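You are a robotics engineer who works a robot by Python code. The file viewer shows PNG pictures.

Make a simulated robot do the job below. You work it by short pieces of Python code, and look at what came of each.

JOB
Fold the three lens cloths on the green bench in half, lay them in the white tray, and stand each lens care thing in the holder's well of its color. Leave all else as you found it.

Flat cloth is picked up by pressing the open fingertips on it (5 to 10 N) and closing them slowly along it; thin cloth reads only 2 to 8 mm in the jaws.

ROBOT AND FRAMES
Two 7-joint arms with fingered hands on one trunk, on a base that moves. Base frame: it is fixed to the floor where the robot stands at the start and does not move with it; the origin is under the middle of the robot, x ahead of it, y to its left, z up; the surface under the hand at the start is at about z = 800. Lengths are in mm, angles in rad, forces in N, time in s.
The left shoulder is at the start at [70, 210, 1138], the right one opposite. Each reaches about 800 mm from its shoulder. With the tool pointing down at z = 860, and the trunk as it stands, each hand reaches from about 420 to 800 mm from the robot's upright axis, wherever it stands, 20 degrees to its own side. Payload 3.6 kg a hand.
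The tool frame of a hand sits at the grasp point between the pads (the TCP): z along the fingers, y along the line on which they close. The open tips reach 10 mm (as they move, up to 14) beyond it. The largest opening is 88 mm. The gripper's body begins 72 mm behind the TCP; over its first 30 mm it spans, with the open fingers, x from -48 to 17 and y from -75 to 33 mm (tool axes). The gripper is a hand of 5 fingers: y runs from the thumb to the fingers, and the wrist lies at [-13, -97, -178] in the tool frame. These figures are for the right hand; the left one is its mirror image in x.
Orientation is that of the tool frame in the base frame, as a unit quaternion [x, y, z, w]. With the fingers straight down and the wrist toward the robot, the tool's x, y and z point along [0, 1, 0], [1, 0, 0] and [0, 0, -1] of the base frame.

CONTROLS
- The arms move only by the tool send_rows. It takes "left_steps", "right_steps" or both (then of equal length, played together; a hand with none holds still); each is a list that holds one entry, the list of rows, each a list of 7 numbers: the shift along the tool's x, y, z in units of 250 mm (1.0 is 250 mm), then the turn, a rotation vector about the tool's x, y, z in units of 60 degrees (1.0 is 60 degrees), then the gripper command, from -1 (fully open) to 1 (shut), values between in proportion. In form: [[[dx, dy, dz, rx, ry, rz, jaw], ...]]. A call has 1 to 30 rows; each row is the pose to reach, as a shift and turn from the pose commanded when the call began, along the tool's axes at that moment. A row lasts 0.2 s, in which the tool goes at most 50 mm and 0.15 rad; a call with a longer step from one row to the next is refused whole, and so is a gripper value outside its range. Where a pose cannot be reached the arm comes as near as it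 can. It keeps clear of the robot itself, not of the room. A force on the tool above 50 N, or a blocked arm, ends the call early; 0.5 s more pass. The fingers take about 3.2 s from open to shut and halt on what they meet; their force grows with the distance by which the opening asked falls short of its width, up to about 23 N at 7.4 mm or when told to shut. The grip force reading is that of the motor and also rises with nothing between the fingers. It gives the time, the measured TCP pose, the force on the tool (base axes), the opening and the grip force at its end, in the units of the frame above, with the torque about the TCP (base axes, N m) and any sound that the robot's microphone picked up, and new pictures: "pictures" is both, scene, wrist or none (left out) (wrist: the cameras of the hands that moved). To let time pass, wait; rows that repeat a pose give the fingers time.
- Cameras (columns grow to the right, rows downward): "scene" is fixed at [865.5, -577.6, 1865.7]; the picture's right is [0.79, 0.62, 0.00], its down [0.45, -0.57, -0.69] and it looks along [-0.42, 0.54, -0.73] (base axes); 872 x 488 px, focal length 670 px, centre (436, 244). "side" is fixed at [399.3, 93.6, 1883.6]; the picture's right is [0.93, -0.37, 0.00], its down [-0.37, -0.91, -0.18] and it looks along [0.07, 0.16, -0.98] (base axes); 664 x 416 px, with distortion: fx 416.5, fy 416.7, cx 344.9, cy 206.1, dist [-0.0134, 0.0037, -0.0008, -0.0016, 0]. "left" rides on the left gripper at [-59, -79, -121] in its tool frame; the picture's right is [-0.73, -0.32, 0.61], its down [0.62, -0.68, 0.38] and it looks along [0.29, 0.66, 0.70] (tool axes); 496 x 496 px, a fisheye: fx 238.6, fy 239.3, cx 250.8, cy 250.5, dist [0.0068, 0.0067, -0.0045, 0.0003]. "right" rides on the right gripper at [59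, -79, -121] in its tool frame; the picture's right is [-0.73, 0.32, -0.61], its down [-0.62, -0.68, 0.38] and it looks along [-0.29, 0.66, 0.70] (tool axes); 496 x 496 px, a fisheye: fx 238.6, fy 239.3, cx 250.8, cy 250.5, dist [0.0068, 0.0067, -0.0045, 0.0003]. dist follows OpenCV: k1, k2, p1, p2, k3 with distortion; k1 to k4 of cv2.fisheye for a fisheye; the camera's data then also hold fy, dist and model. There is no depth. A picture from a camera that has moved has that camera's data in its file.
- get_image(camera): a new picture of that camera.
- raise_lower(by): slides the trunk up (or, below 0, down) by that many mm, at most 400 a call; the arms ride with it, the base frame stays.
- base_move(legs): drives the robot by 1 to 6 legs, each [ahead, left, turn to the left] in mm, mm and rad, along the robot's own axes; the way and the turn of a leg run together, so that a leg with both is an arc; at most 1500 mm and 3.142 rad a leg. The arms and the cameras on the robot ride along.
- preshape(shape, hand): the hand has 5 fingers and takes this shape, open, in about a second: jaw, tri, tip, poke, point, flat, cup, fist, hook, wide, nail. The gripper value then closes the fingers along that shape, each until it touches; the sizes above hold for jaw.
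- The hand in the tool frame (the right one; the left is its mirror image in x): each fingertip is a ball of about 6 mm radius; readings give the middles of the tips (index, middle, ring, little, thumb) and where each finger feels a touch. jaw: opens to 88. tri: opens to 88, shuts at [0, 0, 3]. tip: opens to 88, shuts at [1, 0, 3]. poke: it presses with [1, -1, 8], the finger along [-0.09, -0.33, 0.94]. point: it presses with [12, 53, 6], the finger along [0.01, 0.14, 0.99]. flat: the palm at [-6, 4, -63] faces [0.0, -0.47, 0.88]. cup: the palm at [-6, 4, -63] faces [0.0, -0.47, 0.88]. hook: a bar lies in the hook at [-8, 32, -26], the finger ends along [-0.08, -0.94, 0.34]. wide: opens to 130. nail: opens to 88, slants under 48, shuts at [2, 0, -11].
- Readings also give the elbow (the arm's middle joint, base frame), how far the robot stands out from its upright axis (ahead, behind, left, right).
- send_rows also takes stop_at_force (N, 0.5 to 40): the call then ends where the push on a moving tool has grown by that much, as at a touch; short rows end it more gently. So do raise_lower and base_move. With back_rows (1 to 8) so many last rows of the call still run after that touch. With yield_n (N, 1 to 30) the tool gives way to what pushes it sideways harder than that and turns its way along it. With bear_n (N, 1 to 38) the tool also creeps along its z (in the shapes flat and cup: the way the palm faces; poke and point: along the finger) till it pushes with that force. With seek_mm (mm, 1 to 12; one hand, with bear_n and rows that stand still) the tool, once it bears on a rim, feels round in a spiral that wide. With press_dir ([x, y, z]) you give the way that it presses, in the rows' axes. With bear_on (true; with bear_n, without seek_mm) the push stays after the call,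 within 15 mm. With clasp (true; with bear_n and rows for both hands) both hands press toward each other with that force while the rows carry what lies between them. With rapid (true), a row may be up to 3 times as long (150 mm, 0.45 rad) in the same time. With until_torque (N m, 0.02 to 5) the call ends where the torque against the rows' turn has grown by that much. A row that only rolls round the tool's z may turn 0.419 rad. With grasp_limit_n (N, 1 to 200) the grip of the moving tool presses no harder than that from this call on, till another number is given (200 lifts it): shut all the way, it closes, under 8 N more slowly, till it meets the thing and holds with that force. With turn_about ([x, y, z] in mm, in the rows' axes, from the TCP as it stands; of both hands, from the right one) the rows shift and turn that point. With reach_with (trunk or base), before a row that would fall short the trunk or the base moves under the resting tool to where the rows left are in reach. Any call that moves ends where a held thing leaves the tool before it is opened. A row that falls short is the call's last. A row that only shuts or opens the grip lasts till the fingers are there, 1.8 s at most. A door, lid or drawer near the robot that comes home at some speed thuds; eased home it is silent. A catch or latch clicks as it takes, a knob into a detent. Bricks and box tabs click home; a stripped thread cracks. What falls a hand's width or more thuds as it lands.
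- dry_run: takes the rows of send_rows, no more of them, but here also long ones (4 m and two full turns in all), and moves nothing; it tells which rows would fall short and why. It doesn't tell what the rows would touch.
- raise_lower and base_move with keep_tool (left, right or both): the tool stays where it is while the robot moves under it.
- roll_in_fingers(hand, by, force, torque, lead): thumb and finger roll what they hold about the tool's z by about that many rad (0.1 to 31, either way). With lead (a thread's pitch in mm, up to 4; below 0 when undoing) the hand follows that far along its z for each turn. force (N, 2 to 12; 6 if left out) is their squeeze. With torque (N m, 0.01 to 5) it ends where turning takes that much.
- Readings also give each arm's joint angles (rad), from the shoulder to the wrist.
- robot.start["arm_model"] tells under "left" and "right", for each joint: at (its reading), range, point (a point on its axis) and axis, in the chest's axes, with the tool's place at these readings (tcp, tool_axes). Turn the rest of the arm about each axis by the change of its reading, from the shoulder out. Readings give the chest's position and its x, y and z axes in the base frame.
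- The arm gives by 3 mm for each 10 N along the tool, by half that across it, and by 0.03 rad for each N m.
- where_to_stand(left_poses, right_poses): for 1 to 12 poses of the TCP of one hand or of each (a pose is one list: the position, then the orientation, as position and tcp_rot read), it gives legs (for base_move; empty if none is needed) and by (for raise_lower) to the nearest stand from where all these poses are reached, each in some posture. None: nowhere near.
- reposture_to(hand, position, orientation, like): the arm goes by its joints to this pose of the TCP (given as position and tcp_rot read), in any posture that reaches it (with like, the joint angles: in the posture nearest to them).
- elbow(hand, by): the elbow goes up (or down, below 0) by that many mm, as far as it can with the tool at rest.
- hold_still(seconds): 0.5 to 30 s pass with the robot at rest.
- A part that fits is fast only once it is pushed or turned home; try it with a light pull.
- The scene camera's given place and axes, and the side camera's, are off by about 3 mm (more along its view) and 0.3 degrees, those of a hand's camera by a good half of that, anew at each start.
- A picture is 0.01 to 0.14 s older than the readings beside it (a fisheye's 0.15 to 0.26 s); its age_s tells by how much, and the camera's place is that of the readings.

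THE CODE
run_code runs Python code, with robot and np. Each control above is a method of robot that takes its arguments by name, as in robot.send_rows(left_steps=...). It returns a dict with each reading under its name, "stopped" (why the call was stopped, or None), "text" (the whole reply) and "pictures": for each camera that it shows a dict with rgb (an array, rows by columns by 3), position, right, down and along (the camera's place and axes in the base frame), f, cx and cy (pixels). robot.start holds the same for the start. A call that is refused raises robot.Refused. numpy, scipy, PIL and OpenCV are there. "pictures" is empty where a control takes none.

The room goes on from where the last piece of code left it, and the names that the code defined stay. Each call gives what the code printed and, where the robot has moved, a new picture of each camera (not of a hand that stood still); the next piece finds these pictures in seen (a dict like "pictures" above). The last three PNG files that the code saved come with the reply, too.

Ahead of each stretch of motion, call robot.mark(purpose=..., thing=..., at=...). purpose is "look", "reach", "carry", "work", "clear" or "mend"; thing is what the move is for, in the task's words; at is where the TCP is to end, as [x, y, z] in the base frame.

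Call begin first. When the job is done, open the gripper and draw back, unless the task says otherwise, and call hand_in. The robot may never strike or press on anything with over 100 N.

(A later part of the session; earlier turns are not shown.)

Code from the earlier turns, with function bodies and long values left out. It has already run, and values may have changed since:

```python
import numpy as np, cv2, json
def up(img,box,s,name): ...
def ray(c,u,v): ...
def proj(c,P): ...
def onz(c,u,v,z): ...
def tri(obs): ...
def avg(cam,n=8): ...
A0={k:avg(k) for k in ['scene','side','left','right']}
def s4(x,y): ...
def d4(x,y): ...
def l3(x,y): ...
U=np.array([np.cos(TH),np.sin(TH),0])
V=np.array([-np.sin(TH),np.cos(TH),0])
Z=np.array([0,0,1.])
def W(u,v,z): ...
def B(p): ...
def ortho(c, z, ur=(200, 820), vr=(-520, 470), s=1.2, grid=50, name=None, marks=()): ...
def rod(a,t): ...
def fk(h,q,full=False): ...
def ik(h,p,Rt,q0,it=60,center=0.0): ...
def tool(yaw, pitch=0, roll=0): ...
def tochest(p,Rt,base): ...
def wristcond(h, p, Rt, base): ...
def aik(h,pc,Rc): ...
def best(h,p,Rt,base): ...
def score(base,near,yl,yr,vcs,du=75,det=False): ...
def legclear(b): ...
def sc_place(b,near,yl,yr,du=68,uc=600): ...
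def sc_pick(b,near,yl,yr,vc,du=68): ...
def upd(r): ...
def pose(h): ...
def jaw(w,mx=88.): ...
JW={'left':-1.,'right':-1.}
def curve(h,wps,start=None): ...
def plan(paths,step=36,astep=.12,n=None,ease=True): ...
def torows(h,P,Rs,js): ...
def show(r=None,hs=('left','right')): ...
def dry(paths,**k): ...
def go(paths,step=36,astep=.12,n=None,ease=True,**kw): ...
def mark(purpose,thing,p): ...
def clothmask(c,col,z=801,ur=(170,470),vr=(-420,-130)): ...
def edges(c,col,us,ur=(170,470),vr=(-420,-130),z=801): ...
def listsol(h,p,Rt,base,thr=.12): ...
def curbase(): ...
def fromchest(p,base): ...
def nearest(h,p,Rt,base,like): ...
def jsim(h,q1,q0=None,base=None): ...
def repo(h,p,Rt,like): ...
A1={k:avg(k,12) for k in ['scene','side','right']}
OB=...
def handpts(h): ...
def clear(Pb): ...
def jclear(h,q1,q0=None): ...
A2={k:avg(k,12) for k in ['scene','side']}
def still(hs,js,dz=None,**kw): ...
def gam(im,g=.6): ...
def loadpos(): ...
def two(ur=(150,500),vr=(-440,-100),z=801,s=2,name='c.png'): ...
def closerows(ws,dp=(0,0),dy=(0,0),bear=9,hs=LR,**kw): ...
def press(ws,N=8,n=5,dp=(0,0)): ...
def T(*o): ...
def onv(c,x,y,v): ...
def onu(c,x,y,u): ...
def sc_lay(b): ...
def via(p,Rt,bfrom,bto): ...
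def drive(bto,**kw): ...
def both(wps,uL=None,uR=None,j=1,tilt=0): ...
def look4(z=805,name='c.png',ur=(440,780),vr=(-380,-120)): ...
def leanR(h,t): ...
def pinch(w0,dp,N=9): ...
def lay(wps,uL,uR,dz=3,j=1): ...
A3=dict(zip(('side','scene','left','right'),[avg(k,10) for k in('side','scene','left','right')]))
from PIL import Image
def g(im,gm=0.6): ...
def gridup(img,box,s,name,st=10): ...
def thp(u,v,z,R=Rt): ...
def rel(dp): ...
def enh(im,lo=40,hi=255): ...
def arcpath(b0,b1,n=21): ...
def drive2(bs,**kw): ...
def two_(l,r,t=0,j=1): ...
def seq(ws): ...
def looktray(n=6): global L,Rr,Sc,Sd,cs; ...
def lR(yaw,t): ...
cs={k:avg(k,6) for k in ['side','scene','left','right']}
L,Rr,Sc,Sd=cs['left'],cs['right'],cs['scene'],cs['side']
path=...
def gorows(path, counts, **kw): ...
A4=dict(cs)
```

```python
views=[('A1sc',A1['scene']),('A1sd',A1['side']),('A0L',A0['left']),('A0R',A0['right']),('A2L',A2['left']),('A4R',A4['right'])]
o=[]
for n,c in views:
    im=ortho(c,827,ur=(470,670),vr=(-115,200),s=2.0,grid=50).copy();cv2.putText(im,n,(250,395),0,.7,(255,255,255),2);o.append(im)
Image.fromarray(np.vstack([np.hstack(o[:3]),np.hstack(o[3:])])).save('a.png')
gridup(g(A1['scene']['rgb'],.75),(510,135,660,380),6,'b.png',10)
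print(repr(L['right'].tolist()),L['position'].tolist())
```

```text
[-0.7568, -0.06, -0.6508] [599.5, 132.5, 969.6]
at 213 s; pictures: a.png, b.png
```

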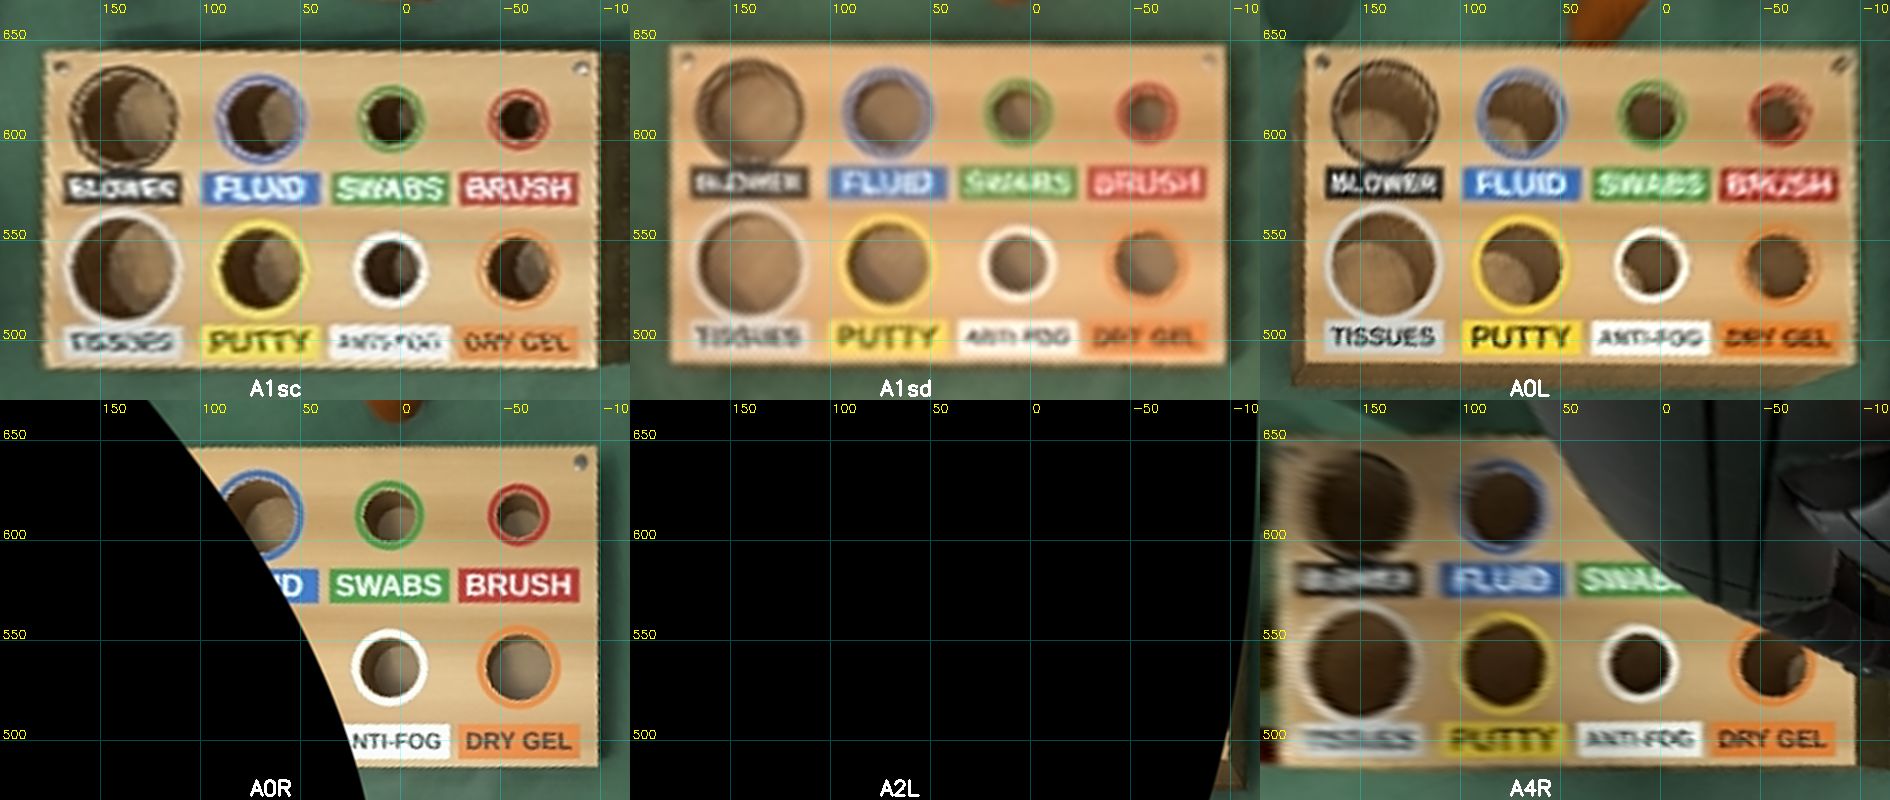

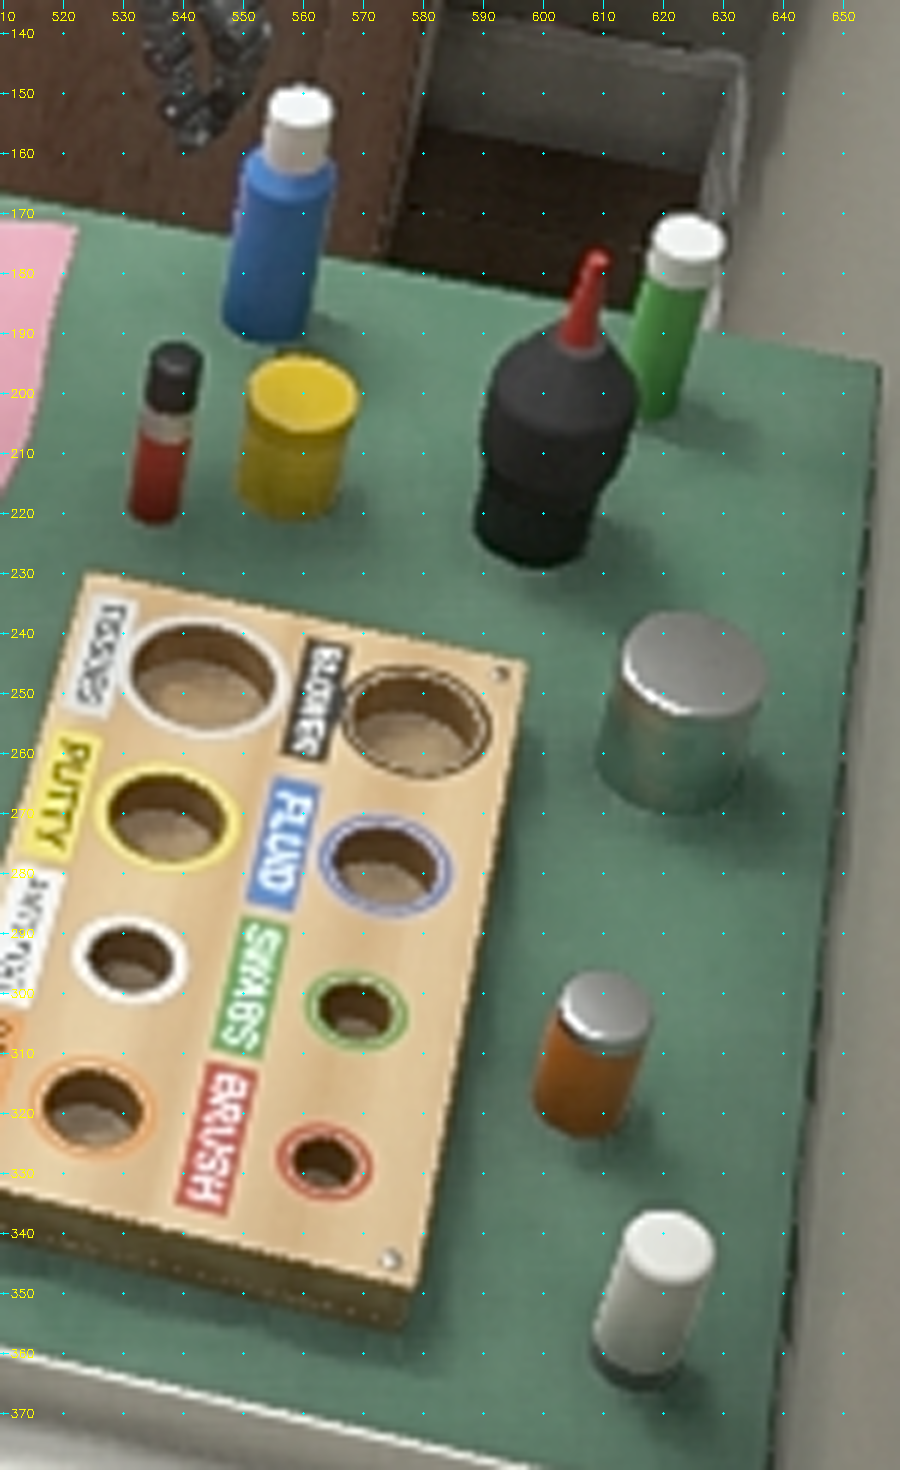

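```python
def elev(c,u,v,w=36,z0=790,z1=950,s=4,lab=''):
    # vertical plane through (u,v) facing the camera
    P0=W(u,v,0);d=P0-c['position'];d[2]=0;d/=np.linalg.norm(d);e=np.array([d[1],-d[0],0])
    xs=np.arange(-w*s,w*s)/s;zs=z1-np.arange((z1-z0)*s)/s
    P=P0+xs[None,:,None]*e+zs[:,None,None]*Z
    q=proj(c,P).astype(np.float32);im=cv2.remap(g(c['rgb'],.75),q[...,0],q[...,1],cv2.INTER_CUBIC).copy()
    for z in range(800,z1,10):
        y=int((z1-z)*s);cv2.line(im,(0,y),(6 if z%50 else 14,y),(0,255,255),1)
        if z%20==0:cv2.putText(im,str(z-800),(8,y+4),0,.35,(255,255,0),1)
    for x in range(-30,31,10): cv2.line(im,(int((x+w)*s),im.shape[0]-(14 if x==0 else 7)),(int((x+w)*s),im.shape[0]),(0,255,255),1)
    cv2.putText(im,lab,(30,14),0,.5,(255,255,255),1);return im
rows=[]
for c in [A0['left'],A3['left']]:
    rows.append(np.hstack([elev(c,OB[k][1],OB[k][0],lab=k) for k in ['blue','red','yellow','black','green','silver']]))
Image.fromarray(np.vstack(rows)).save('a.png')
Image.fromarray(np.hstack([elev(c,OB[k][1],OB[k][0],z1=900,lab=k) for k,c in [('orange',A0['left']),('orange',A0['right']),('white',A0['left']),('white',A0['right']),('white',A4['left']),('silver',A4['right'])]])).save('b.png')
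```

```text
at 213 s; pictures: a.png, b.png
```

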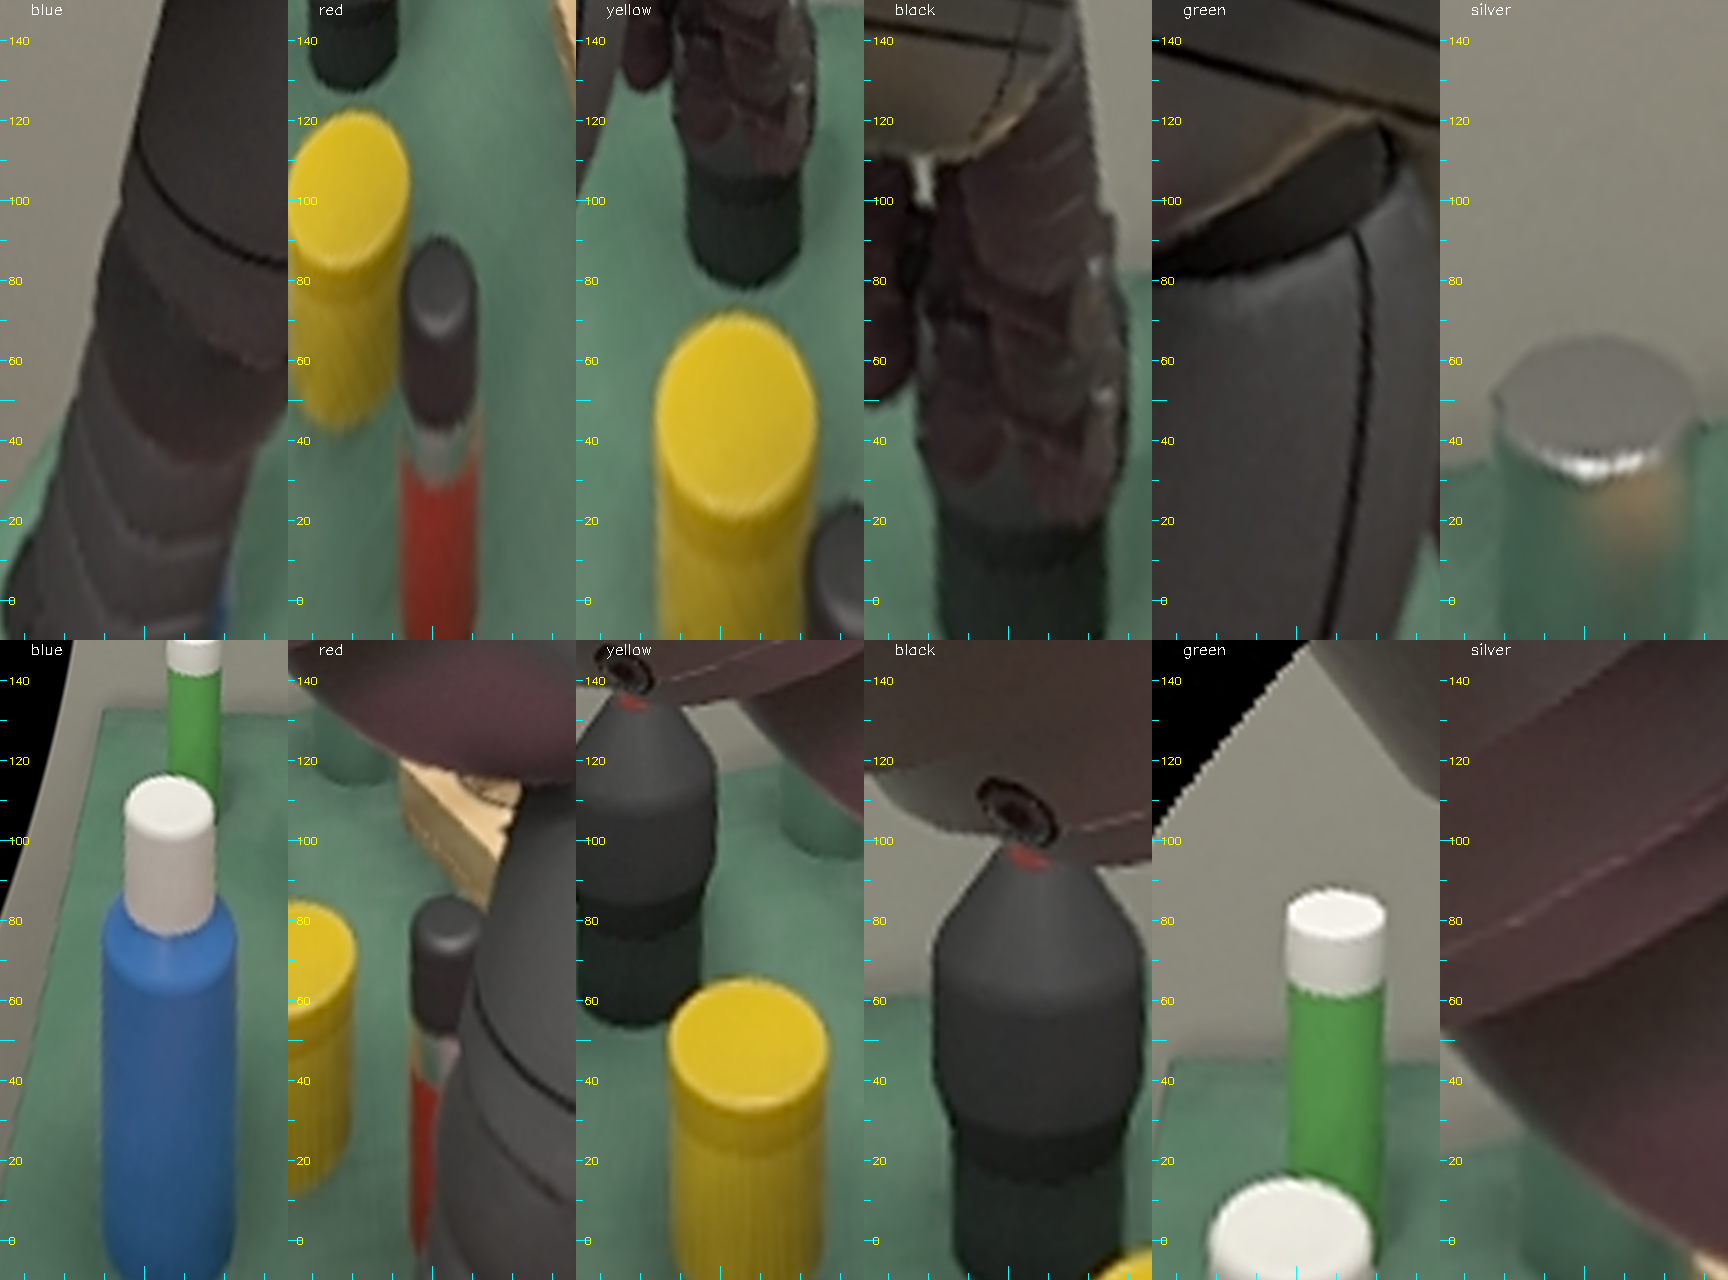

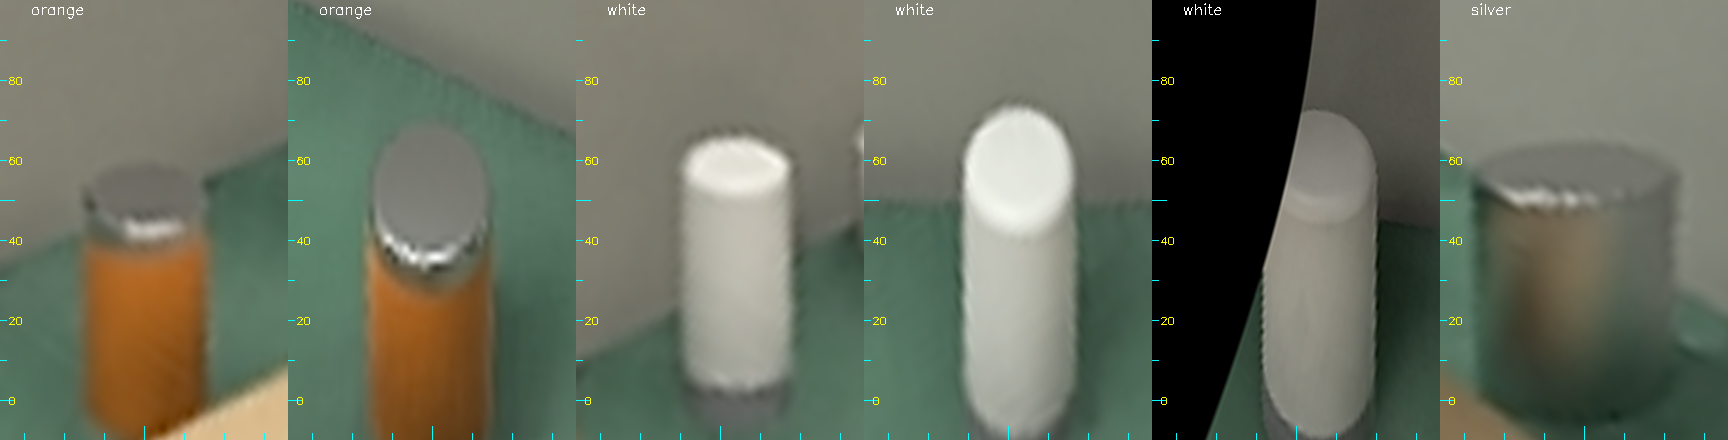

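```python
from scipy.optimize import least_squares
from scipy.ndimage import map_coordinates, gaussian_filter1d
WN=['black','blue','green','red','silver','yellow','white','orange']
W0={'black':(612,138,27),'blue':(612,70,22.3),'green':(612,5,17.4),'red':(612,-59,15.3),'silver':(537,138,30.3),'yellow':(537,70,25),'white':(537,5,19.3),'orange':(537,-59,20.7)}
def samp(c,q):
    im=c['rgb'].astype(np.float32);return np.stack([map_coordinates(im[...,k],[q[...,1],q[...,0]],order=3,mode='nearest') for k in range(3)],-1)
def ringpts(c,u,v,z,r,span=2.2,n=72,sig=.35):
    a=np.arange(n)*2*np.pi/n;rr=np.arange(-span-1,span+1.01,.1)
    D=np.cos(a)[:,None]*U+np.sin(a)[:,None]*V
    P=W(u,v,z)+(r+rr)[None,:,None]*D[:,None,:]
    q=proj(c,P);I=np.log(samp(c,q).clip(1)+12)
    G=np.linalg.norm(gaussian_filter1d(I,sig/.1,axis=1,order=1),axis=2)[:,10:-10]
    k=G.argmax(1);ok=(k>1)&(k<G.shape[1]-2)
    return q[np.arange(n),k+10],rr[k+10],G.max(1),ok,a
# radial profile to see the ring structure
import matplotlib
print(matplotlib.__version__)
```

```text
Traceback (most recent call last):
  File "code101", line 16, in <module>
    import matplotlib
ModuleNotFoundError: No module named 'matplotlib'
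at 213 s; pictures: none, as the robot has not moved
```

```python
a=ortho(A0['right'],829,ur=(505,640),vr=(-90,40),s=6,grid=0)
b=ortho(A0['left'],829,ur=(505,640),vr=(40,175),s=6,grid=0)
Image.fromarray(np.hstack([b,a])).save('a.png')
o=[]
for n,c in [('A3L',A3['left']),('A3R',A3['right']),('A4L',A4['left']),('A1R',A1['right'])]:
    im=ortho(c,829,ur=(470,670),vr=(-115,200),s=2.4,grid=50).copy();cv2.putText(im,n,(250,395),0,.7,(255,255,255),2);o.append(im)
Image.fromarray(np.vstack([np.hstack(o[:2]),np.hstack(o[2:])])).save('b.png')
```

```text
at 213 s; pictures: a.png, b.png
```

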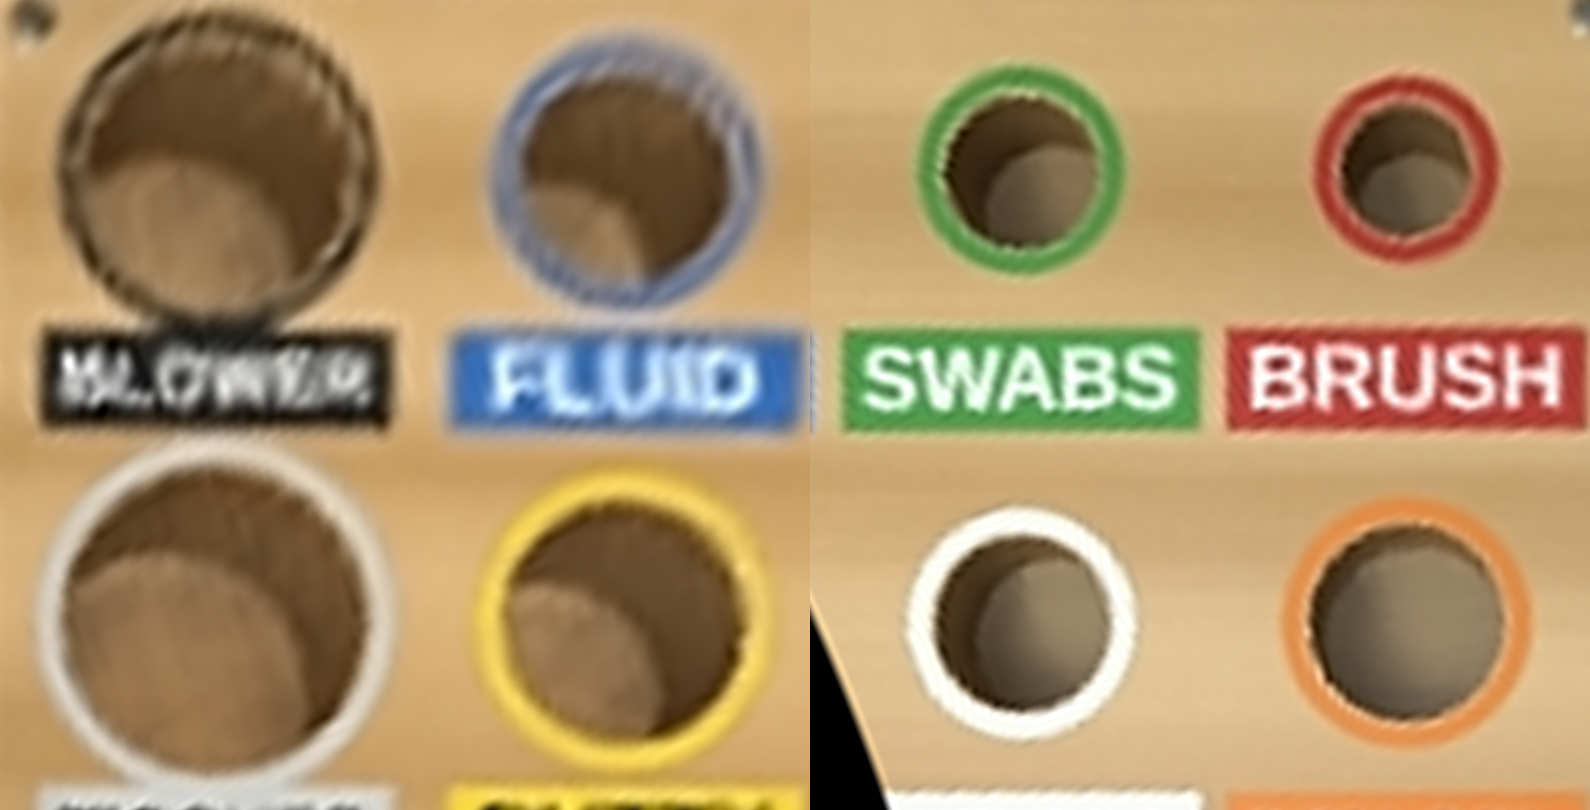

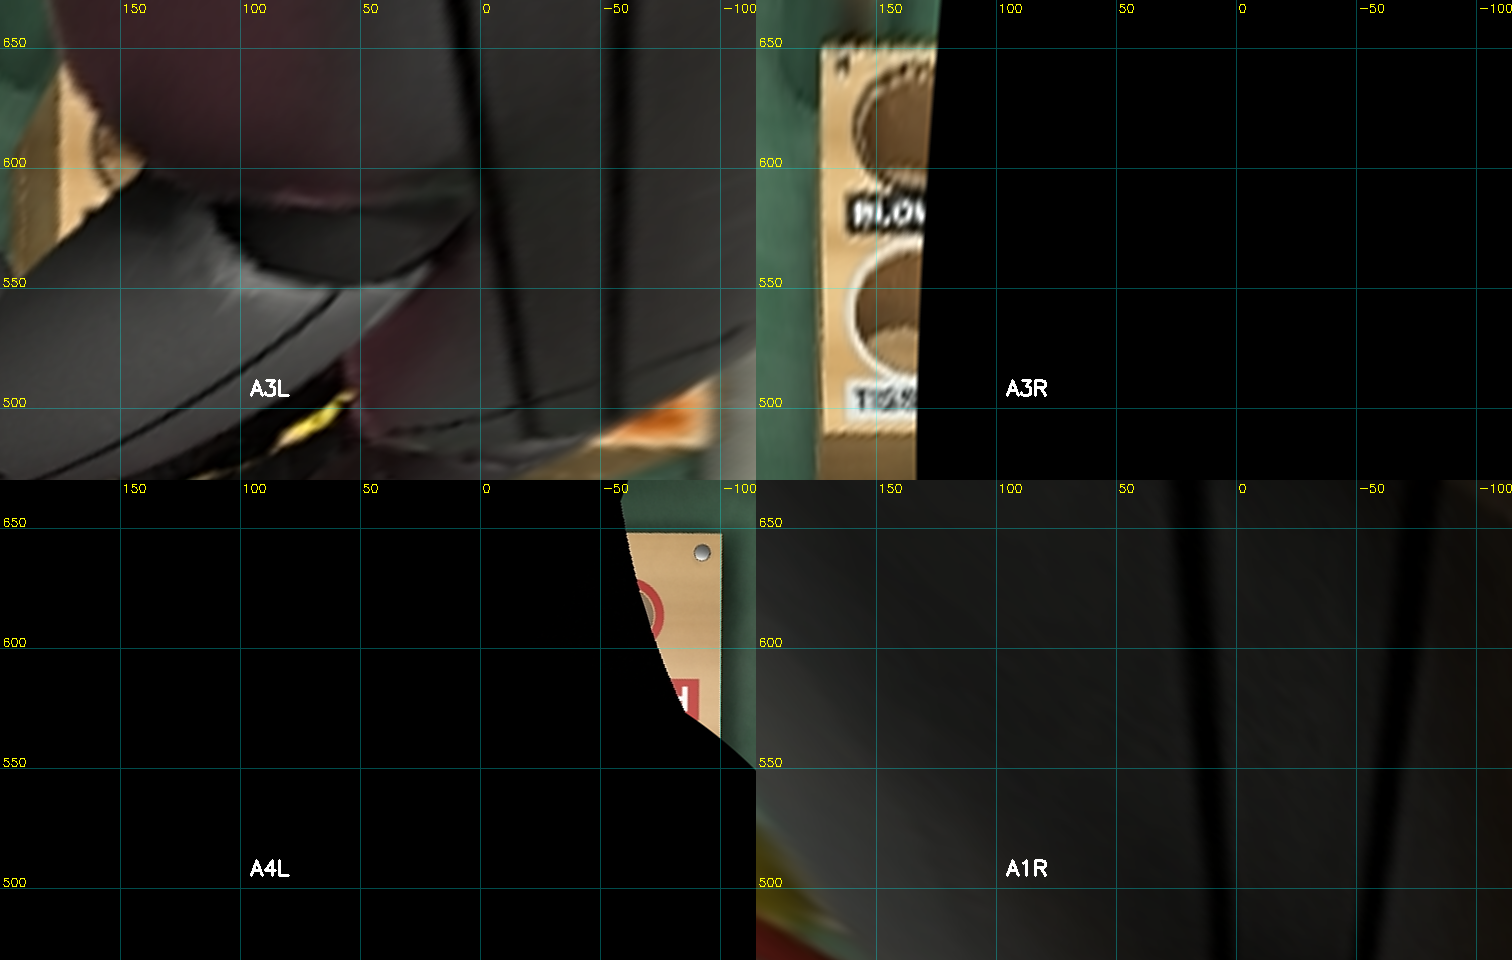

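```python
TG={'blue':dict(u=521,v=361,prof=[(0,77,16.8),(77,108,11)],d=22,zg=95),
'red':dict(u=503,v=244,prof=[(0,78,9.8)],d=19.5,zg=64),
'yellow':dict(u=548,v=269,prof=[(0,48,20)],d=40,zg=39),
'black':dict(u=642,v=270,prof=[(0,30,21.3),(30,70,26.5),(70,84,20),(84,96,12),(96,132,5)],d=53,zg=58),
'green':dict(u=679,v=353,prof=[(0,81,12.5)],d=25,zg=70),
'silver':dict(u=704,v=168,prof=[(0,50,25)],d=50,zg=39),
'orange':dict(u=690,v=8,prof=[(0,51,15.5)],d=31,zg=39),
'white':dict(u=719,v=-84,prof=[(0,58,13.8)],d=27.5,zg=45)}
WELL={k:np.array(W0[k][:2],float) for k in W0};ZF=806;ZT=829
def hsph(h,w):
    k=w/88;S=[]
    for x,dz in [(-5,0),(9,0),(23,-3),(37,-17)]:
        pts=[(x,w/2+6,3+dz,6.5),(x,max(22+32*k,w/2+9),-8-8*k+dz,8),(x,33+19*k,-40+dz*.6,9),(x+1,22,-78+dz*.3,11)]
        for a,b in zip(pts,pts[1:]):
            S+=[np.array(a)*(1-s)+np.array(b)*s for s in (0,.33,.66)]
    pts=[(0,-w/2-6,2,6.5),(0,-max(18+32*k,w/2+8),-20,8.5),(0,-36-8*k,-50,13),(3,-45,-85,21)]
    for a,b in zip(pts,pts[1:]): S+=[np.array(a)*(1-s)+np.array(b)*s for s in (0,.33,.66,1)]
    for x in (2,15,28):
        for y,z in [(12,-90),(-15,-102),(-45,-120)]: S.append(np.array([x,y,z,20]))
    S+=[np.array(s,float) for s in [(13,-68,-145,40),(13,-97,-178,50),(-62,-86,-128,20),(-35,-90,-150,10)]]
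    S=np.array(S)
    if h=='right':S[:,0]*=-1
    return S
def Bv(P): return np.stack([P@U,P@V,P[...,2]],-1)
def hclear(h,p,Rm,w,state,skip=None):
    S=hsph(h,w);P=Bv(p+S[:,:3]@Rm.T);r=S[:,3];out={}
    def sd(dr,dz): return np.where((dr>0)|(dz>0),np.hypot(np.maximum(dr,0),np.maximum(dz,0)),np.maximum(dr,dz))
    for k,(u,v,zb) in state.items():
        m=1e9
        for z0,z1,rr in TG[k]['prof']:
            d=sd(np.hypot(P[:,0]-u,P[:,1]-v)-rr,np.maximum(P[:,2]-zb-z1,zb+z0-P[:,2]))-r
            if k==skip:d=d[S[:,2]<-45]
            m=min(m,d.min())
        out[k]=m
    out['wall']=(764-P[:,0]-r).min();out['bench']=(P[:,2]-r-800).min()
    for nm,(u0,u1,v0,v1,zt) in {'holder':(487,648,-100,181,ZT+1),'tray':(453,752,-340,-141,834)}.items():
        du=np.maximum(u0-P[:,0],P[:,0]-u1);dv=np.maximum(v0-P[:,1],P[:,1]-v1)
        out[nm]=(sd(sd(du,dv),P[:,2]-zt)-r).min()
    k=min(out,key=out.get);return out[k],k
def gp(h,u,v,z,Rm):
    "TCP for a thing whose axis point (u,v,z) lies in the groove"
    return W(u,v,z)-Rm@np.array([2. if h=='left' else -2.,0,3.])
def rl(h,yaw,ro): return tool(yaw,0,ro if h=='left' else -ro)
def report(order,yaws=None):
    state={k:(TG[k]['u'],TG[k]['v'],800) for k in TG}
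    for k,h,ro in order:
        t=TG[k];ys=range(-105,46,15) if h=='left' else range(-45,106,15)
        a=[hclear(h,gp(h,t['u'],t['v'],800+t['zg'],rl(h,y,ro)),rl(h,y,ro),t['d']+14,state,k) for y in ys]
        state[k]=(*WELL[k],ZF)
        b=[hclear(h,gp(h,*WELL[k],ZF+t['zg'],rl(h,y,ro)),rl(h,y,ro),t['d']+10,state,k) for y in ys]
        print(k,h,ro);print('  pick ',' '.join('%d:%d%s'%(y,m,n[:2]) for y,(m,n) in zip(ys,a)));print('  place',' '.join('%d:%d%s'%(y,m,n[:2]) for y,(m,n) in zip(ys,b)))
report([('white','right',18),('orange','right',10),('yellow','left',0),('silver','right',12),('red','left',0),('green','left',0),('blue','left',0),('black','left',25)])
```

```text
white right 18
  pick  -45:-7wa -30:-10wa -15:-9wa 0:-5wa 15:-8wa 30:-8wa 45:-5wa 60:-1wa 75:4wa 90:10wa 105:13wa
  place -45:12ho -30:12ho -15:12ho 0:12ho 15:12ho 30:12ho 45:12ho 60:12ho 75:12ho 90:12ho 105:12ho
orange right 10
  pick  -45:18ho -30:14ho -15:11ho 0:10ho 15:10ho 30:12ho 45:16ho 60:21ho 75:27ho 90:29ho 105:18wa
  place -45:7ho -30:7ho -15:7ho 0:7ho 15:7ho 30:7ho 45:7ho 60:5wh 75:2wh 90:4wh 105:3wh
yellow left 0
  pick  -105:12re -90:22re -75:23bl -60:12bl -45:5bl -30:6bl -15:12bl 0:2re 15:-5re 30:-7re 45:-1re
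  place -105:1wh -90:3wh -75:2wh -60:8wh -45:8ho -30:8ho -15:8ho 0:8ho 15:8ho 30:8ho 45:8ho
silver right 12
  pick  -45:6wa -30:2wa -15:1wa 0:4wa 15:0wa 30:-1wa 45:0wa 60:5wa 75:14wa 90:22wa 105:10wa
  place -45:4ye -30:7ho -15:7ho 0:7ho 15:7ho 30:7ho 45:7ho 60:7ho 75:7ho 90:3ye 105:3ye
red left 0
  pick  -105:35re -90:35re -75:35re -60:35re -45:35re -30:35re -15:35re 0:35re 15:35re 30:35re 45:35re
  place -105:33ho -90:33ho -75:33ho -60:33ho -45:33ho -30:33ho -15:33ho 0:33ho 15:33ho 30:33ho 45:33ho
green left 0
  pick  -105:0wa -90:24wa -75:29bl -60:24wa -45:21wa -30:22wa -15:26wa 0:34wa 15:34wa 30:35bl 45:31bl
  place -105:11re -90:13re -75:11re -60:15re -45:22re -30:31re -15:33wh 0:33wh 15:35wh 30:36re 45:29re
blue left 0
  pick  -105:36bl -90:36bl -75:36bl -60:36bl -45:36bl -30:36bl -15:36bl 0:36bl 15:36bl 30:36bl 45:36bl
  place -105:24gr -90:25gr -75:24gr -60:25gr -45:29gr -30:33gr -15:35bl 0:35bl 15:35bl 30:35bl 45:33gr
black left 25
  pick  -105:5bl -90:5bl -75:5bl -60:5bl -45:5bl -30:5bl -15:5bl 0:5bl 15:5bl 30:5bl 45:5bl
  place -105:0bl -90:-1bl -75:-4bl -60:-4bl -45:0bl -30:5bl -15:5bl 0:5bl 15:5bl 30:5bl 45:-3bl
at 213 s; pictures: none, as the robot has not moved
```

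```python
show()
TG['black']['zg']=60
report([('orange','right',10),('white','right',20),('silver','right',12),('yellow','left',0),('red','left',0),('green','left',0),('black','left',25),('blue','left',0)])
JOB=[('orange','right',10,85,85),('white','right',20,95,80),('silver','right',12,90,80),('yellow','left',0,-80,-35),('red','left',0,-45,-45),('green','left',0,-30,-30),('black','left',25,-30,-30),('blue','left',0,-30,-30)]
def jobposes(JOB):
    out=[]
    for k,h,ro,y0,y1 in JOB:
        t=TG[k]
        for (u,v,z),y,nm in [((t['u'],t['v'],800+t['zg']),y0,'pick'),((*WELL[k],ZF+t['zg']),y1,'place')]:
            Rm=rl(h,y,ro);out.append((k,nm,h,gp(h,u,v,z,Rm),Rm))
    return out
JP=jobposes(JOB)
import time;t0=time.time();res=[]
for bu in (-20,20,60,100,126):
  for bv in (-32,20,60,100):
    for hd in (-25,-12,0,12):
      for zc in (1147,):
        b=(bu,bv,hd,zc)
        if legclear(b)<20: continue
        m=[best(h,p,Rm,b)[0] for k,nm,h,p,Rm in JP]
        i=int(np.argmin(m));res.append((round(min(m),2),b,JP[i][:2]))
res.sort(reverse=True);print(time.time()-t0)
for x in res[:12]:print(x)
```

```text
t 213.2 stopped None base [126.26 -31.81] -24.7 chest z 1147.1
left [ 664.48 -196.08  863.6 ] yaw -90.1 z [-0.0, -0.16, -0.987] F [ 0.56 -0.76 -0.1 ] w 36.0 g 0.1 q [ 1.12  0.7  -1.3   1.56  1.56 -0.79 -0.47] el [ 555.  196. 1044.]
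right [ 523.7  -200.14  865.7 ] yaw 90.1 z [-0.001, -0.154, -0.988] F [ 1.19 -0.26 -0.7 ] w 34.0 g 0.0 q [ 1.54  0.41 -1.81  1.67  1.9  -0.98 -0.89] el [ 325. -459. 1131.]
orange right 10
  pick  -45:18ho -30:14ho -15:11ho 0:10ho 15:10ho 30:12ho 45:16ho 60:21ho 75:27ho 90:29ho 105:18wa
  place -45:7ho -30:7ho -15:7ho 0:7ho 15:7ho 30:7ho 45:7ho 60:7ho 75:7ho 90:7ho 105:7ho
white right 20
  pick  -45:-8wa -30:-10wa -15:-10wa 0:-5wa 15:-8wa 30:-7wa 45:-4wa 60:0wa 75:5wa 90:11wa 105:19wa
  place -45:11or -30:12ho -15:12ho 0:12ho 15:12ho 30:12ho 45:12ho 60:12ho 75:12ho 90:12ho 105:12ho
silver right 12
  pick  -45:6wa -30:2wa -15:1wa 0:4wa 15:0wa 30:-1wa 45:0wa 60:5wa 75:14wa 90:22wa 105:10wa
  place -45:7ho -30:7ho -15:7ho 0:7ho 15:7ho 30:7ho 45:7ho 60:7ho 75:7ho 90:7ho 105:7ho
yellow left 0
  pick  -105:12re -90:22re -75:23bl -60:12bl -45:5bl -30:6bl -15:12bl 0:2re 15:-5re 30:-7re 45:-1re
  place -105:1wh -90:1si -75:2wh -60:8wh -45:8ho -30:8ho -15:8ho 0:8ho 15:3si 30:0si 45:-2si
red left 0
  pick  -105:35re -90:35re -75:35re -60:35re -45:35re -30:35re -15:35re 0:35re 15:35re 30:35re 45:35re
  place -105:33ho -90:33ho -75:33ho -60:33ho -45:33ho -30:33ho -15:33ho 0:33ho 15:33ho 30:33ho 45:33ho
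green left 0
  pick  -105:0wa -90:24wa -75:29bl -60:24wa -45:21wa -30:22wa -15:26wa 0:34wa 15:34wa 30:35bl 45:31bl
  place -105:11re -90:13re -75:11re -60:15re -45:22re -30:31re -15:33wh 0:33wh 15:35wh 30:36re 45:29re
black left 25
  pick  -105:7bl -90:7bl -75:7bl -60:7bl -45:7bl -30:7bl -15:7bl 0:7bl 15:7bl 30:7bl 45:7bl
  place -105:7bl -90:7bl -75:7bl -60:7bl -45:7bl -30:7bl -15:7bl 0:7bl 15:7bl 30:7bl 45:7bl
blue left 0
  pick  -105:36bl -90:36bl -75:36bl -60:36bl -45:36bl -30:36bl -15:36bl 0:36bl 15:36bl 30:36bl 45:36bl
  place -105:17bl -90:15bl -75:19bl -60:25gr -45:29gr -30:33gr -15:34bl 0:25bl 15:18bl 30:10bl 45:4bl
0.38371920585632324
(np.float64(0.31), (60, 20, 12, 1147), ('silver', 'pick'))
(np.float64(0.3), (100, -32, 12, 1147), ('white', 'place'))
(np.float64(0.23), (100, 20, 0, 1147), ('silver', 'pick'))
(np.float64(0.22), (126, -32, 12, 1147), ('white', 'place'))
(np.float64(0.22), (100, 20, 12, 1147), ('white', 'place'))
(np.float64(0.21), (100, 60, 0, 1147), ('red', 'pick'))
(np.float64(0.21), (60, 60, 12, 1147), ('red', 'place'))
(np.float64(0.19), (100, 60, 12, 1147), ('white', 'place'))
(np.float64(0.16), (126, 20, 0, 1147), ('red', 'pick'))
(np.float64(0.14), (126, 20, 12, 1147), ('white', 'place'))
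(np.float64(0.12), (126, 60, 0, 1147), ('red', 'pick'))
(np.float64(0.12), (126, -32, 0, 1147), ('silver', 'pick'))
at 213 s; pictures: none, as the robot has not moved
```

```python
ORD=[('orange','right',10),('white','right',20),('silver','right',12),('yellow','left',0),('red','left',0),('green','left',0),('black','left',25),('blue','left',0)]
def options(ORD):
    state={k:(TG[k]['u'],TG[k]['v'],800) for k in TG};O=[]
    for k,h,ro in ORD:
        t=TG[k];ys=range(-105,46,15) if h=='left' else range(-45,106,15)
        for nm in('pick','place'):
            if nm=='place':state[k]=(*WELL[k],ZF)
            u,v,zb=state[k];c=[]
            for y in ys:
                Rm=rl(h,y,ro);p=gp(h,u,v,zb+t['zg'],Rm);m,_=hclear(h,p,Rm,t['d']+(14 if nm=='pick' else 10),state,k);c.append((y,m,p,Rm))
            mx=max(x[1] for x in c);O.append((k,nm,h,[x for x in c if x[1]>=min(mx-1,12)]))
    return O
O=options(ORD);res=[];t0=time.time()
for bu in (20,60,100,126):
  for bv in (-32,10,50):
    for hd in (-12,0,12,22):
      for zc in (1147,1220):
        b=(bu,bv,hd,zc)
        if legclear(b)<20: continue
        m=[max(best(h,p,Rm,b)[0] for y,cl,p,Rm in c) for k,nm,h,c in O]
        i=int(np.argmin(m));res.append((round(float(min(m)),2),b,O[i][:2]))
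res.sort(reverse=True);print(time.time()-t0)
for x in res[:10]:print(x)
b=res[0][1]
for k,nm,h,c in O: print(k,nm,' '.join('%d:%.2f'%(y,best(h,p,Rm,b)[0]) for y,cl,p,Rm in c))
```

```text
4.413567781448364
(0.44, (126, -32, 12, 1220), ('silver', 'pick'))
(0.42, (126, 50, 0, 1220), ('silver', 'pick'))
(0.42, (100, 50, 0, 1147), ('silver', 'pick'))
(0.42, (100, 10, 12, 1220), ('red', 'place'))
(0.41, (126, 10, 12, 1220), ('white', 'place'))
(0.41, (100, -32, 12, 1147), ('white', 'place'))
(0.39, (126, 50, 0, 1147), ('yellow', 'place'))
(0.37, (60, 10, 12, 1147), ('red', 'place'))
(0.36, (100, 10, 12, 1147), ('white', 'place'))
(0.35, (126, 50, 12, 1220), ('red', 'place'))
orange pick -45:0.11 -30:0.17 30:0.49 45:0.64 60:0.76 75:0.75 90:0.69 105:0.60
orange place -45:0.08 -30:0.07 -15:0.07 0:0.06 15:0.10 30:0.18 45:0.27 60:0.29 75:0.34 90:0.41 105:0.50
white pick 105:0.67
white place -45:0.05 -30:0.09 -15:0.09 0:0.10 15:0.09 30:0.12 45:0.18 60:0.31 75:0.35 90:0.39 105:0.46
silver pick 75:0.44 90:0.37
silver place -45:-0.10 -30:-0.04 -15:0.02 0:0.07 15:0.16 30:0.26 45:0.34 60:0.45 75:0.58 90:0.71 105:0.75
yellow pick -105:0.37 -90:0.53 -75:0.64 -60:0.78 -15:0.57
yellow place -60:0.64 -45:0.56 -30:0.51 -15:0.41 0:0.27
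red pick -105:0.43 -90:0.56 -75:0.68 -60:0.58 -45:0.49 -30:0.40 -15:0.34 0:0.29 15:0.27 30:0.14 45:0.08
red place -105:0.41 -90:0.50 -75:0.56 -60:0.59 -45:0.58 -30:0.52 -15:0.42 0:0.30 15:0.21 30:0.11 45:0.02
green pick -90:-1.00 -75:-1.00 -60:0.29 -45:0.44 -30:0.55 -15:0.63 0:0.68 15:0.67 30:0.52 45:0.41
green place -90:0.64 -60:0.74 -45:0.73 -30:0.61 -15:0.49 0:0.37 15:0.29 30:0.22 45:0.13
black pick -105:0.55 -90:0.67 -75:0.76 -60:0.83 -45:0.80 -30:0.66 -15:0.47 0:0.32 15:0.23 30:0.17 45:0.13
black place -105:0.77 -90:0.82 -75:0.72 -60:0.65 -45:0.59 -30:0.39 -15:0.28 0:0.20 15:0.15 30:0.10 45:0.06
blue pick -105:0.21 -90:0.32 -75:0.47 -60:0.61 -45:0.74 -30:0.64 -15:0.54 0:0.47 15:0.42 30:0.34 45:0.22
blue place -105:0.47 -90:0.61 -75:0.69 -60:0.77 -45:0.73 -30:0.64 -15:0.53 0:0.41 15:0.32
at 213 s; pictures: none, as the robot has not moved
```

```python
for b in [(100,50,0,1147),(95,35,4,1147)]:
    print(b,[round(legclear(x)) for x in arcpath((126.3,-31.8,-24.7,1147),b,7)])
    for k,nm,h,c in O: print('  ',k,nm,' '.join('%d:%.2f'%(y,best(h,p,Rm,b)[0]) for y,cl,p,Rm in c))
```

```text
(100, 50, 0, 1147) [41, 54, 66, 80, 94, 88, 69]
   orange pick -45:0.12 -30:0.20 30:0.57 45:0.69 60:0.73 75:0.67 90:0.59 105:0.48
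   orange place -45:0.12 -30:0.14 -15:0.15 0:0.16 15:0.23 30:0.26 45:0.28 60:0.33 75:0.41 90:0.50 105:0.61
   white pick 105:0.50
   white place -45:0.10 -30:0.13 -15:0.14 0:0.15 15:0.20 30:0.24 45:0.30 60:0.30 75:0.34 90:0.41 105:0.50
   silver pick 75:0.42 90:0.33
   silver place -45:-0.06 -30:0.01 -15:0.06 0:0.13 15:0.22 30:0.33 45:0.43 60:0.56 75:0.64 90:0.70 105:0.74
   yellow pick -105:0.43 -90:0.54 -75:0.64 -60:0.53 -15:0.30
   yellow place -60:0.49 -45:0.42 -30:0.39 -15:0.34 0:0.25
   red pick -105:0.48 -90:0.50 -75:0.40 -60:0.31 -45:0.22 -30:0.14 -15:0.09 0:0.07 15:0.08 30:0.06 45:0.04
   red place -105:0.48 -90:0.57 -75:0.62 -60:0.62 -45:0.58 -30:0.50 -15:0.40 0:0.29 15:0.19 30:0.09 45:-0.01
   green pick -90:0.22 -75:0.40 -60:0.58 -45:0.69 -30:0.75 -15:0.69 0:0.60 15:0.46 30:0.36 45:0.23
   green place -90:0.68 -60:0.72 -45:0.65 -30:0.54 -15:0.44 0:0.35 15:0.28 30:0.22 45:0.14
   black pick -105:0.64 -90:0.78 -75:0.69 -60:0.60 -45:0.54 -30:0.45 -15:0.29 0:0.19 15:0.14 30:0.08 45:0.03
   black place -105:0.73 -90:0.61 -75:0.52 -60:0.48 -45:0.42 -30:0.31 -15:0.22 0:0.18 15:0.14 30:0.08 45:0.03
   blue pick -105:0.32 -90:0.41 -75:0.50 -60:0.52 -45:0.42 -30:0.32 -15:0.24 0:0.18 15:0.15 30:0.15 45:0.18
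   blue place -105:0.52 -90:0.63 -75:0.68 -60:0.70 -45:0.66 -30:0.54 -15:0.45 0:0.36 15:0.30
(95, 35, 4, 1147) [41, 57, 71, 87, 103, 95, 75]
   orange pick -45:0.10 -30:0.20 30:0.56 45:0.66 60:0.74 75:0.70 90:0.62 105:0.52
   orange place -45:0.09 -30:0.12 -15:0.13 0:0.14 15:0.21 30:0.23 45:0.25 60:0.30 75:0.37 90:0.46 105:0.57
   white pick 105:0.54
   white place -45:0.07 -30:0.12 -15:0.14 0:0.15 15:0.18 30:0.22 45:0.29 60:0.28 75:0.32 90:0.38 105:0.47
   silver pick 75:0.45 90:0.35
   silver place -45:-0.04 -30:0.02 -15:0.07 0:0.15 15:0.24 30:0.33 45:0.41 60:0.54 75:0.63 90:0.69 105:0.74
   yellow pick -105:0.39 -90:0.53 -75:0.65 -60:0.62 -15:0.38
   yellow place -60:0.55 -45:0.48 -30:0.44 -15:0.38 0:0.29
   red pick -105:0.47 -90:0.57 -75:0.49 -60:0.39 -45:0.30 -30:0.22 -15:0.16 0:0.14 15:0.14 30:0.11 45:0.06
   red place -105:0.40 -90:0.50 -75:0.55 -60:0.57 -45:0.54 -30:0.47 -15:0.37 0:0.28 15:0.17 30:0.07 45:-0.02
   green pick -90:0.10 -75:0.35 -60:0.52 -45:0.63 -30:0.71 -15:0.72 0:0.61 15:0.53 30:0.38 45:0.30
   green place -90:0.63 -60:0.71 -45:0.67 -30:0.57 -15:0.46 0:0.38 15:0.30 30:0.19 45:0.11
   black pick -105:0.62 -90:0.76 -75:0.78 -60:0.69 -45:0.63 -30:0.49 -15:0.34 0:0.23 15:0.17 30:0.11 45:0.07
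   black place -105:0.78 -90:0.69 -75:0.60 -60:0.55 -45:0.47 -30:0.36 -15:0.26 0:0.20 15:0.15 30:0.08 45:0.02
   blue pick -105:0.21 -90:0.33 -75:0.45 -60:0.54 -45:0.51 -30:0.41 -15:0.32 0:0.26 15:0.23 30:0.23 45:0.22
   blue place -105:0.48 -90:0.61 -75:0.70 -60:0.70 -45:0.67 -30:0.57 -15:0.48 0:0.40 15:0.32
at 213 s; pictures: none, as the robot has not moved
```

```python
bnow=(126.26,-31.81,-24.7,1147.1);BS=(100,45,1,1147.1)
pl,Rl=via(W(490,310,985),tool(-75),bnow,BS)
pr,Rr_=via(W(620,25,930),rl('right',90,6),bnow,BS)
print(B(pl),B(pr))
path={'left':[(W(660,-180,915),lR(-92,-3),jaw(42)),(W(630,-80,970),tool(-96),jaw(50)),(pl,Rl,jaw(54))],
      'right':[(W(528,-204,897),lR(86,-4),jaw(40)),(W(555,-230,922),rl('right',75,3),jaw(45)),(pr,Rr_,jaw(46))]}
d=dry(path)
mark('reach','orange dry gel jar',W(690,8,885))
r=go(path,step=40)
show()
if not r['stopped']:
    r=drive2([BS]);show()
cs={k:avg(k,8) for k in ['side','scene','left','right']};VW=[dict(cs)]
Image.fromarray(np.hstack([g(cs['left']['rgb'],.8),g(cs['right']['rgb'],.8)])).resize((1984,992),Image.LANCZOS).save('a.png')
```

```text
[592.6   37.85 985.  ] [ 586.15 -275.33  930.  ]
rows 11 every row is in reach
left fingertips at the last pose, as now bent (base frame): [[537.0, 229.0, 982.0], [551.0, 232.0, 982.0], [564.0, 234.0, 985.0], [577.0, 235.0, 995.0], [533.0, 277.0, 983.0]]
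right fingertips at the last pose, as now bent (base frame): [[643.0, -16.0, 926.0], [657.0, -17.0, 928.0], [672.0, -17.0, 932.0], [683.0, -18.0, 943.0], [645.0, -64.0, 927.0]]
t 215.7 stopped None base [126.22 -31.9 ] -24.7 chest z 1147.6
left [592.91  38.22 985.4 ] yaw -100.8 z [0.002, -0.001, -1.0] F [ 0.56 -0.76  0.1 ] w 52.1 g 0.2 q [ 1.23  1.42 -1.14  2.1   1.98 -1.17 -0.73] el [ 460.  375. 1135.]
right [ 586.71 -275.42  929.6 ] yaw 64.3 z [0.091, -0.046, -0.995] F [0.67 0.6  0.8 ] w 44.9 g 0.1 q [ 1.61  0.59 -1.75  1.62  1.92 -0.83 -0.7 ] el [ 283. -498. 1154.]
t 217.8 stopped None base [93.3  46.31] 0.3 chest z 1147.6
left [493.39 307.35 985.6 ] yaw -75.9 z [0.002, -0.0, -1.0] F [-0.17 -0.15 -0.1 ] w 52.1 g 0.0 q [ 1.23  1.42 -1.14  2.1   1.98 -1.17 -0.73] el [ 232.  557. 1135.]
right [619.02  20.24 930.1 ] yaw 89.0 z [0.099, -0.005, -0.995] F [ 0.19 -0.07 -0.1 ] w 44.9 g 0.1 q [ 1.61  0.59 -1.75  1.63  1.91 -0.82 -0.7 ] el [ 438. -310. 1154.]
at 218 s; pictures: scene, right, left, side, a.png
```

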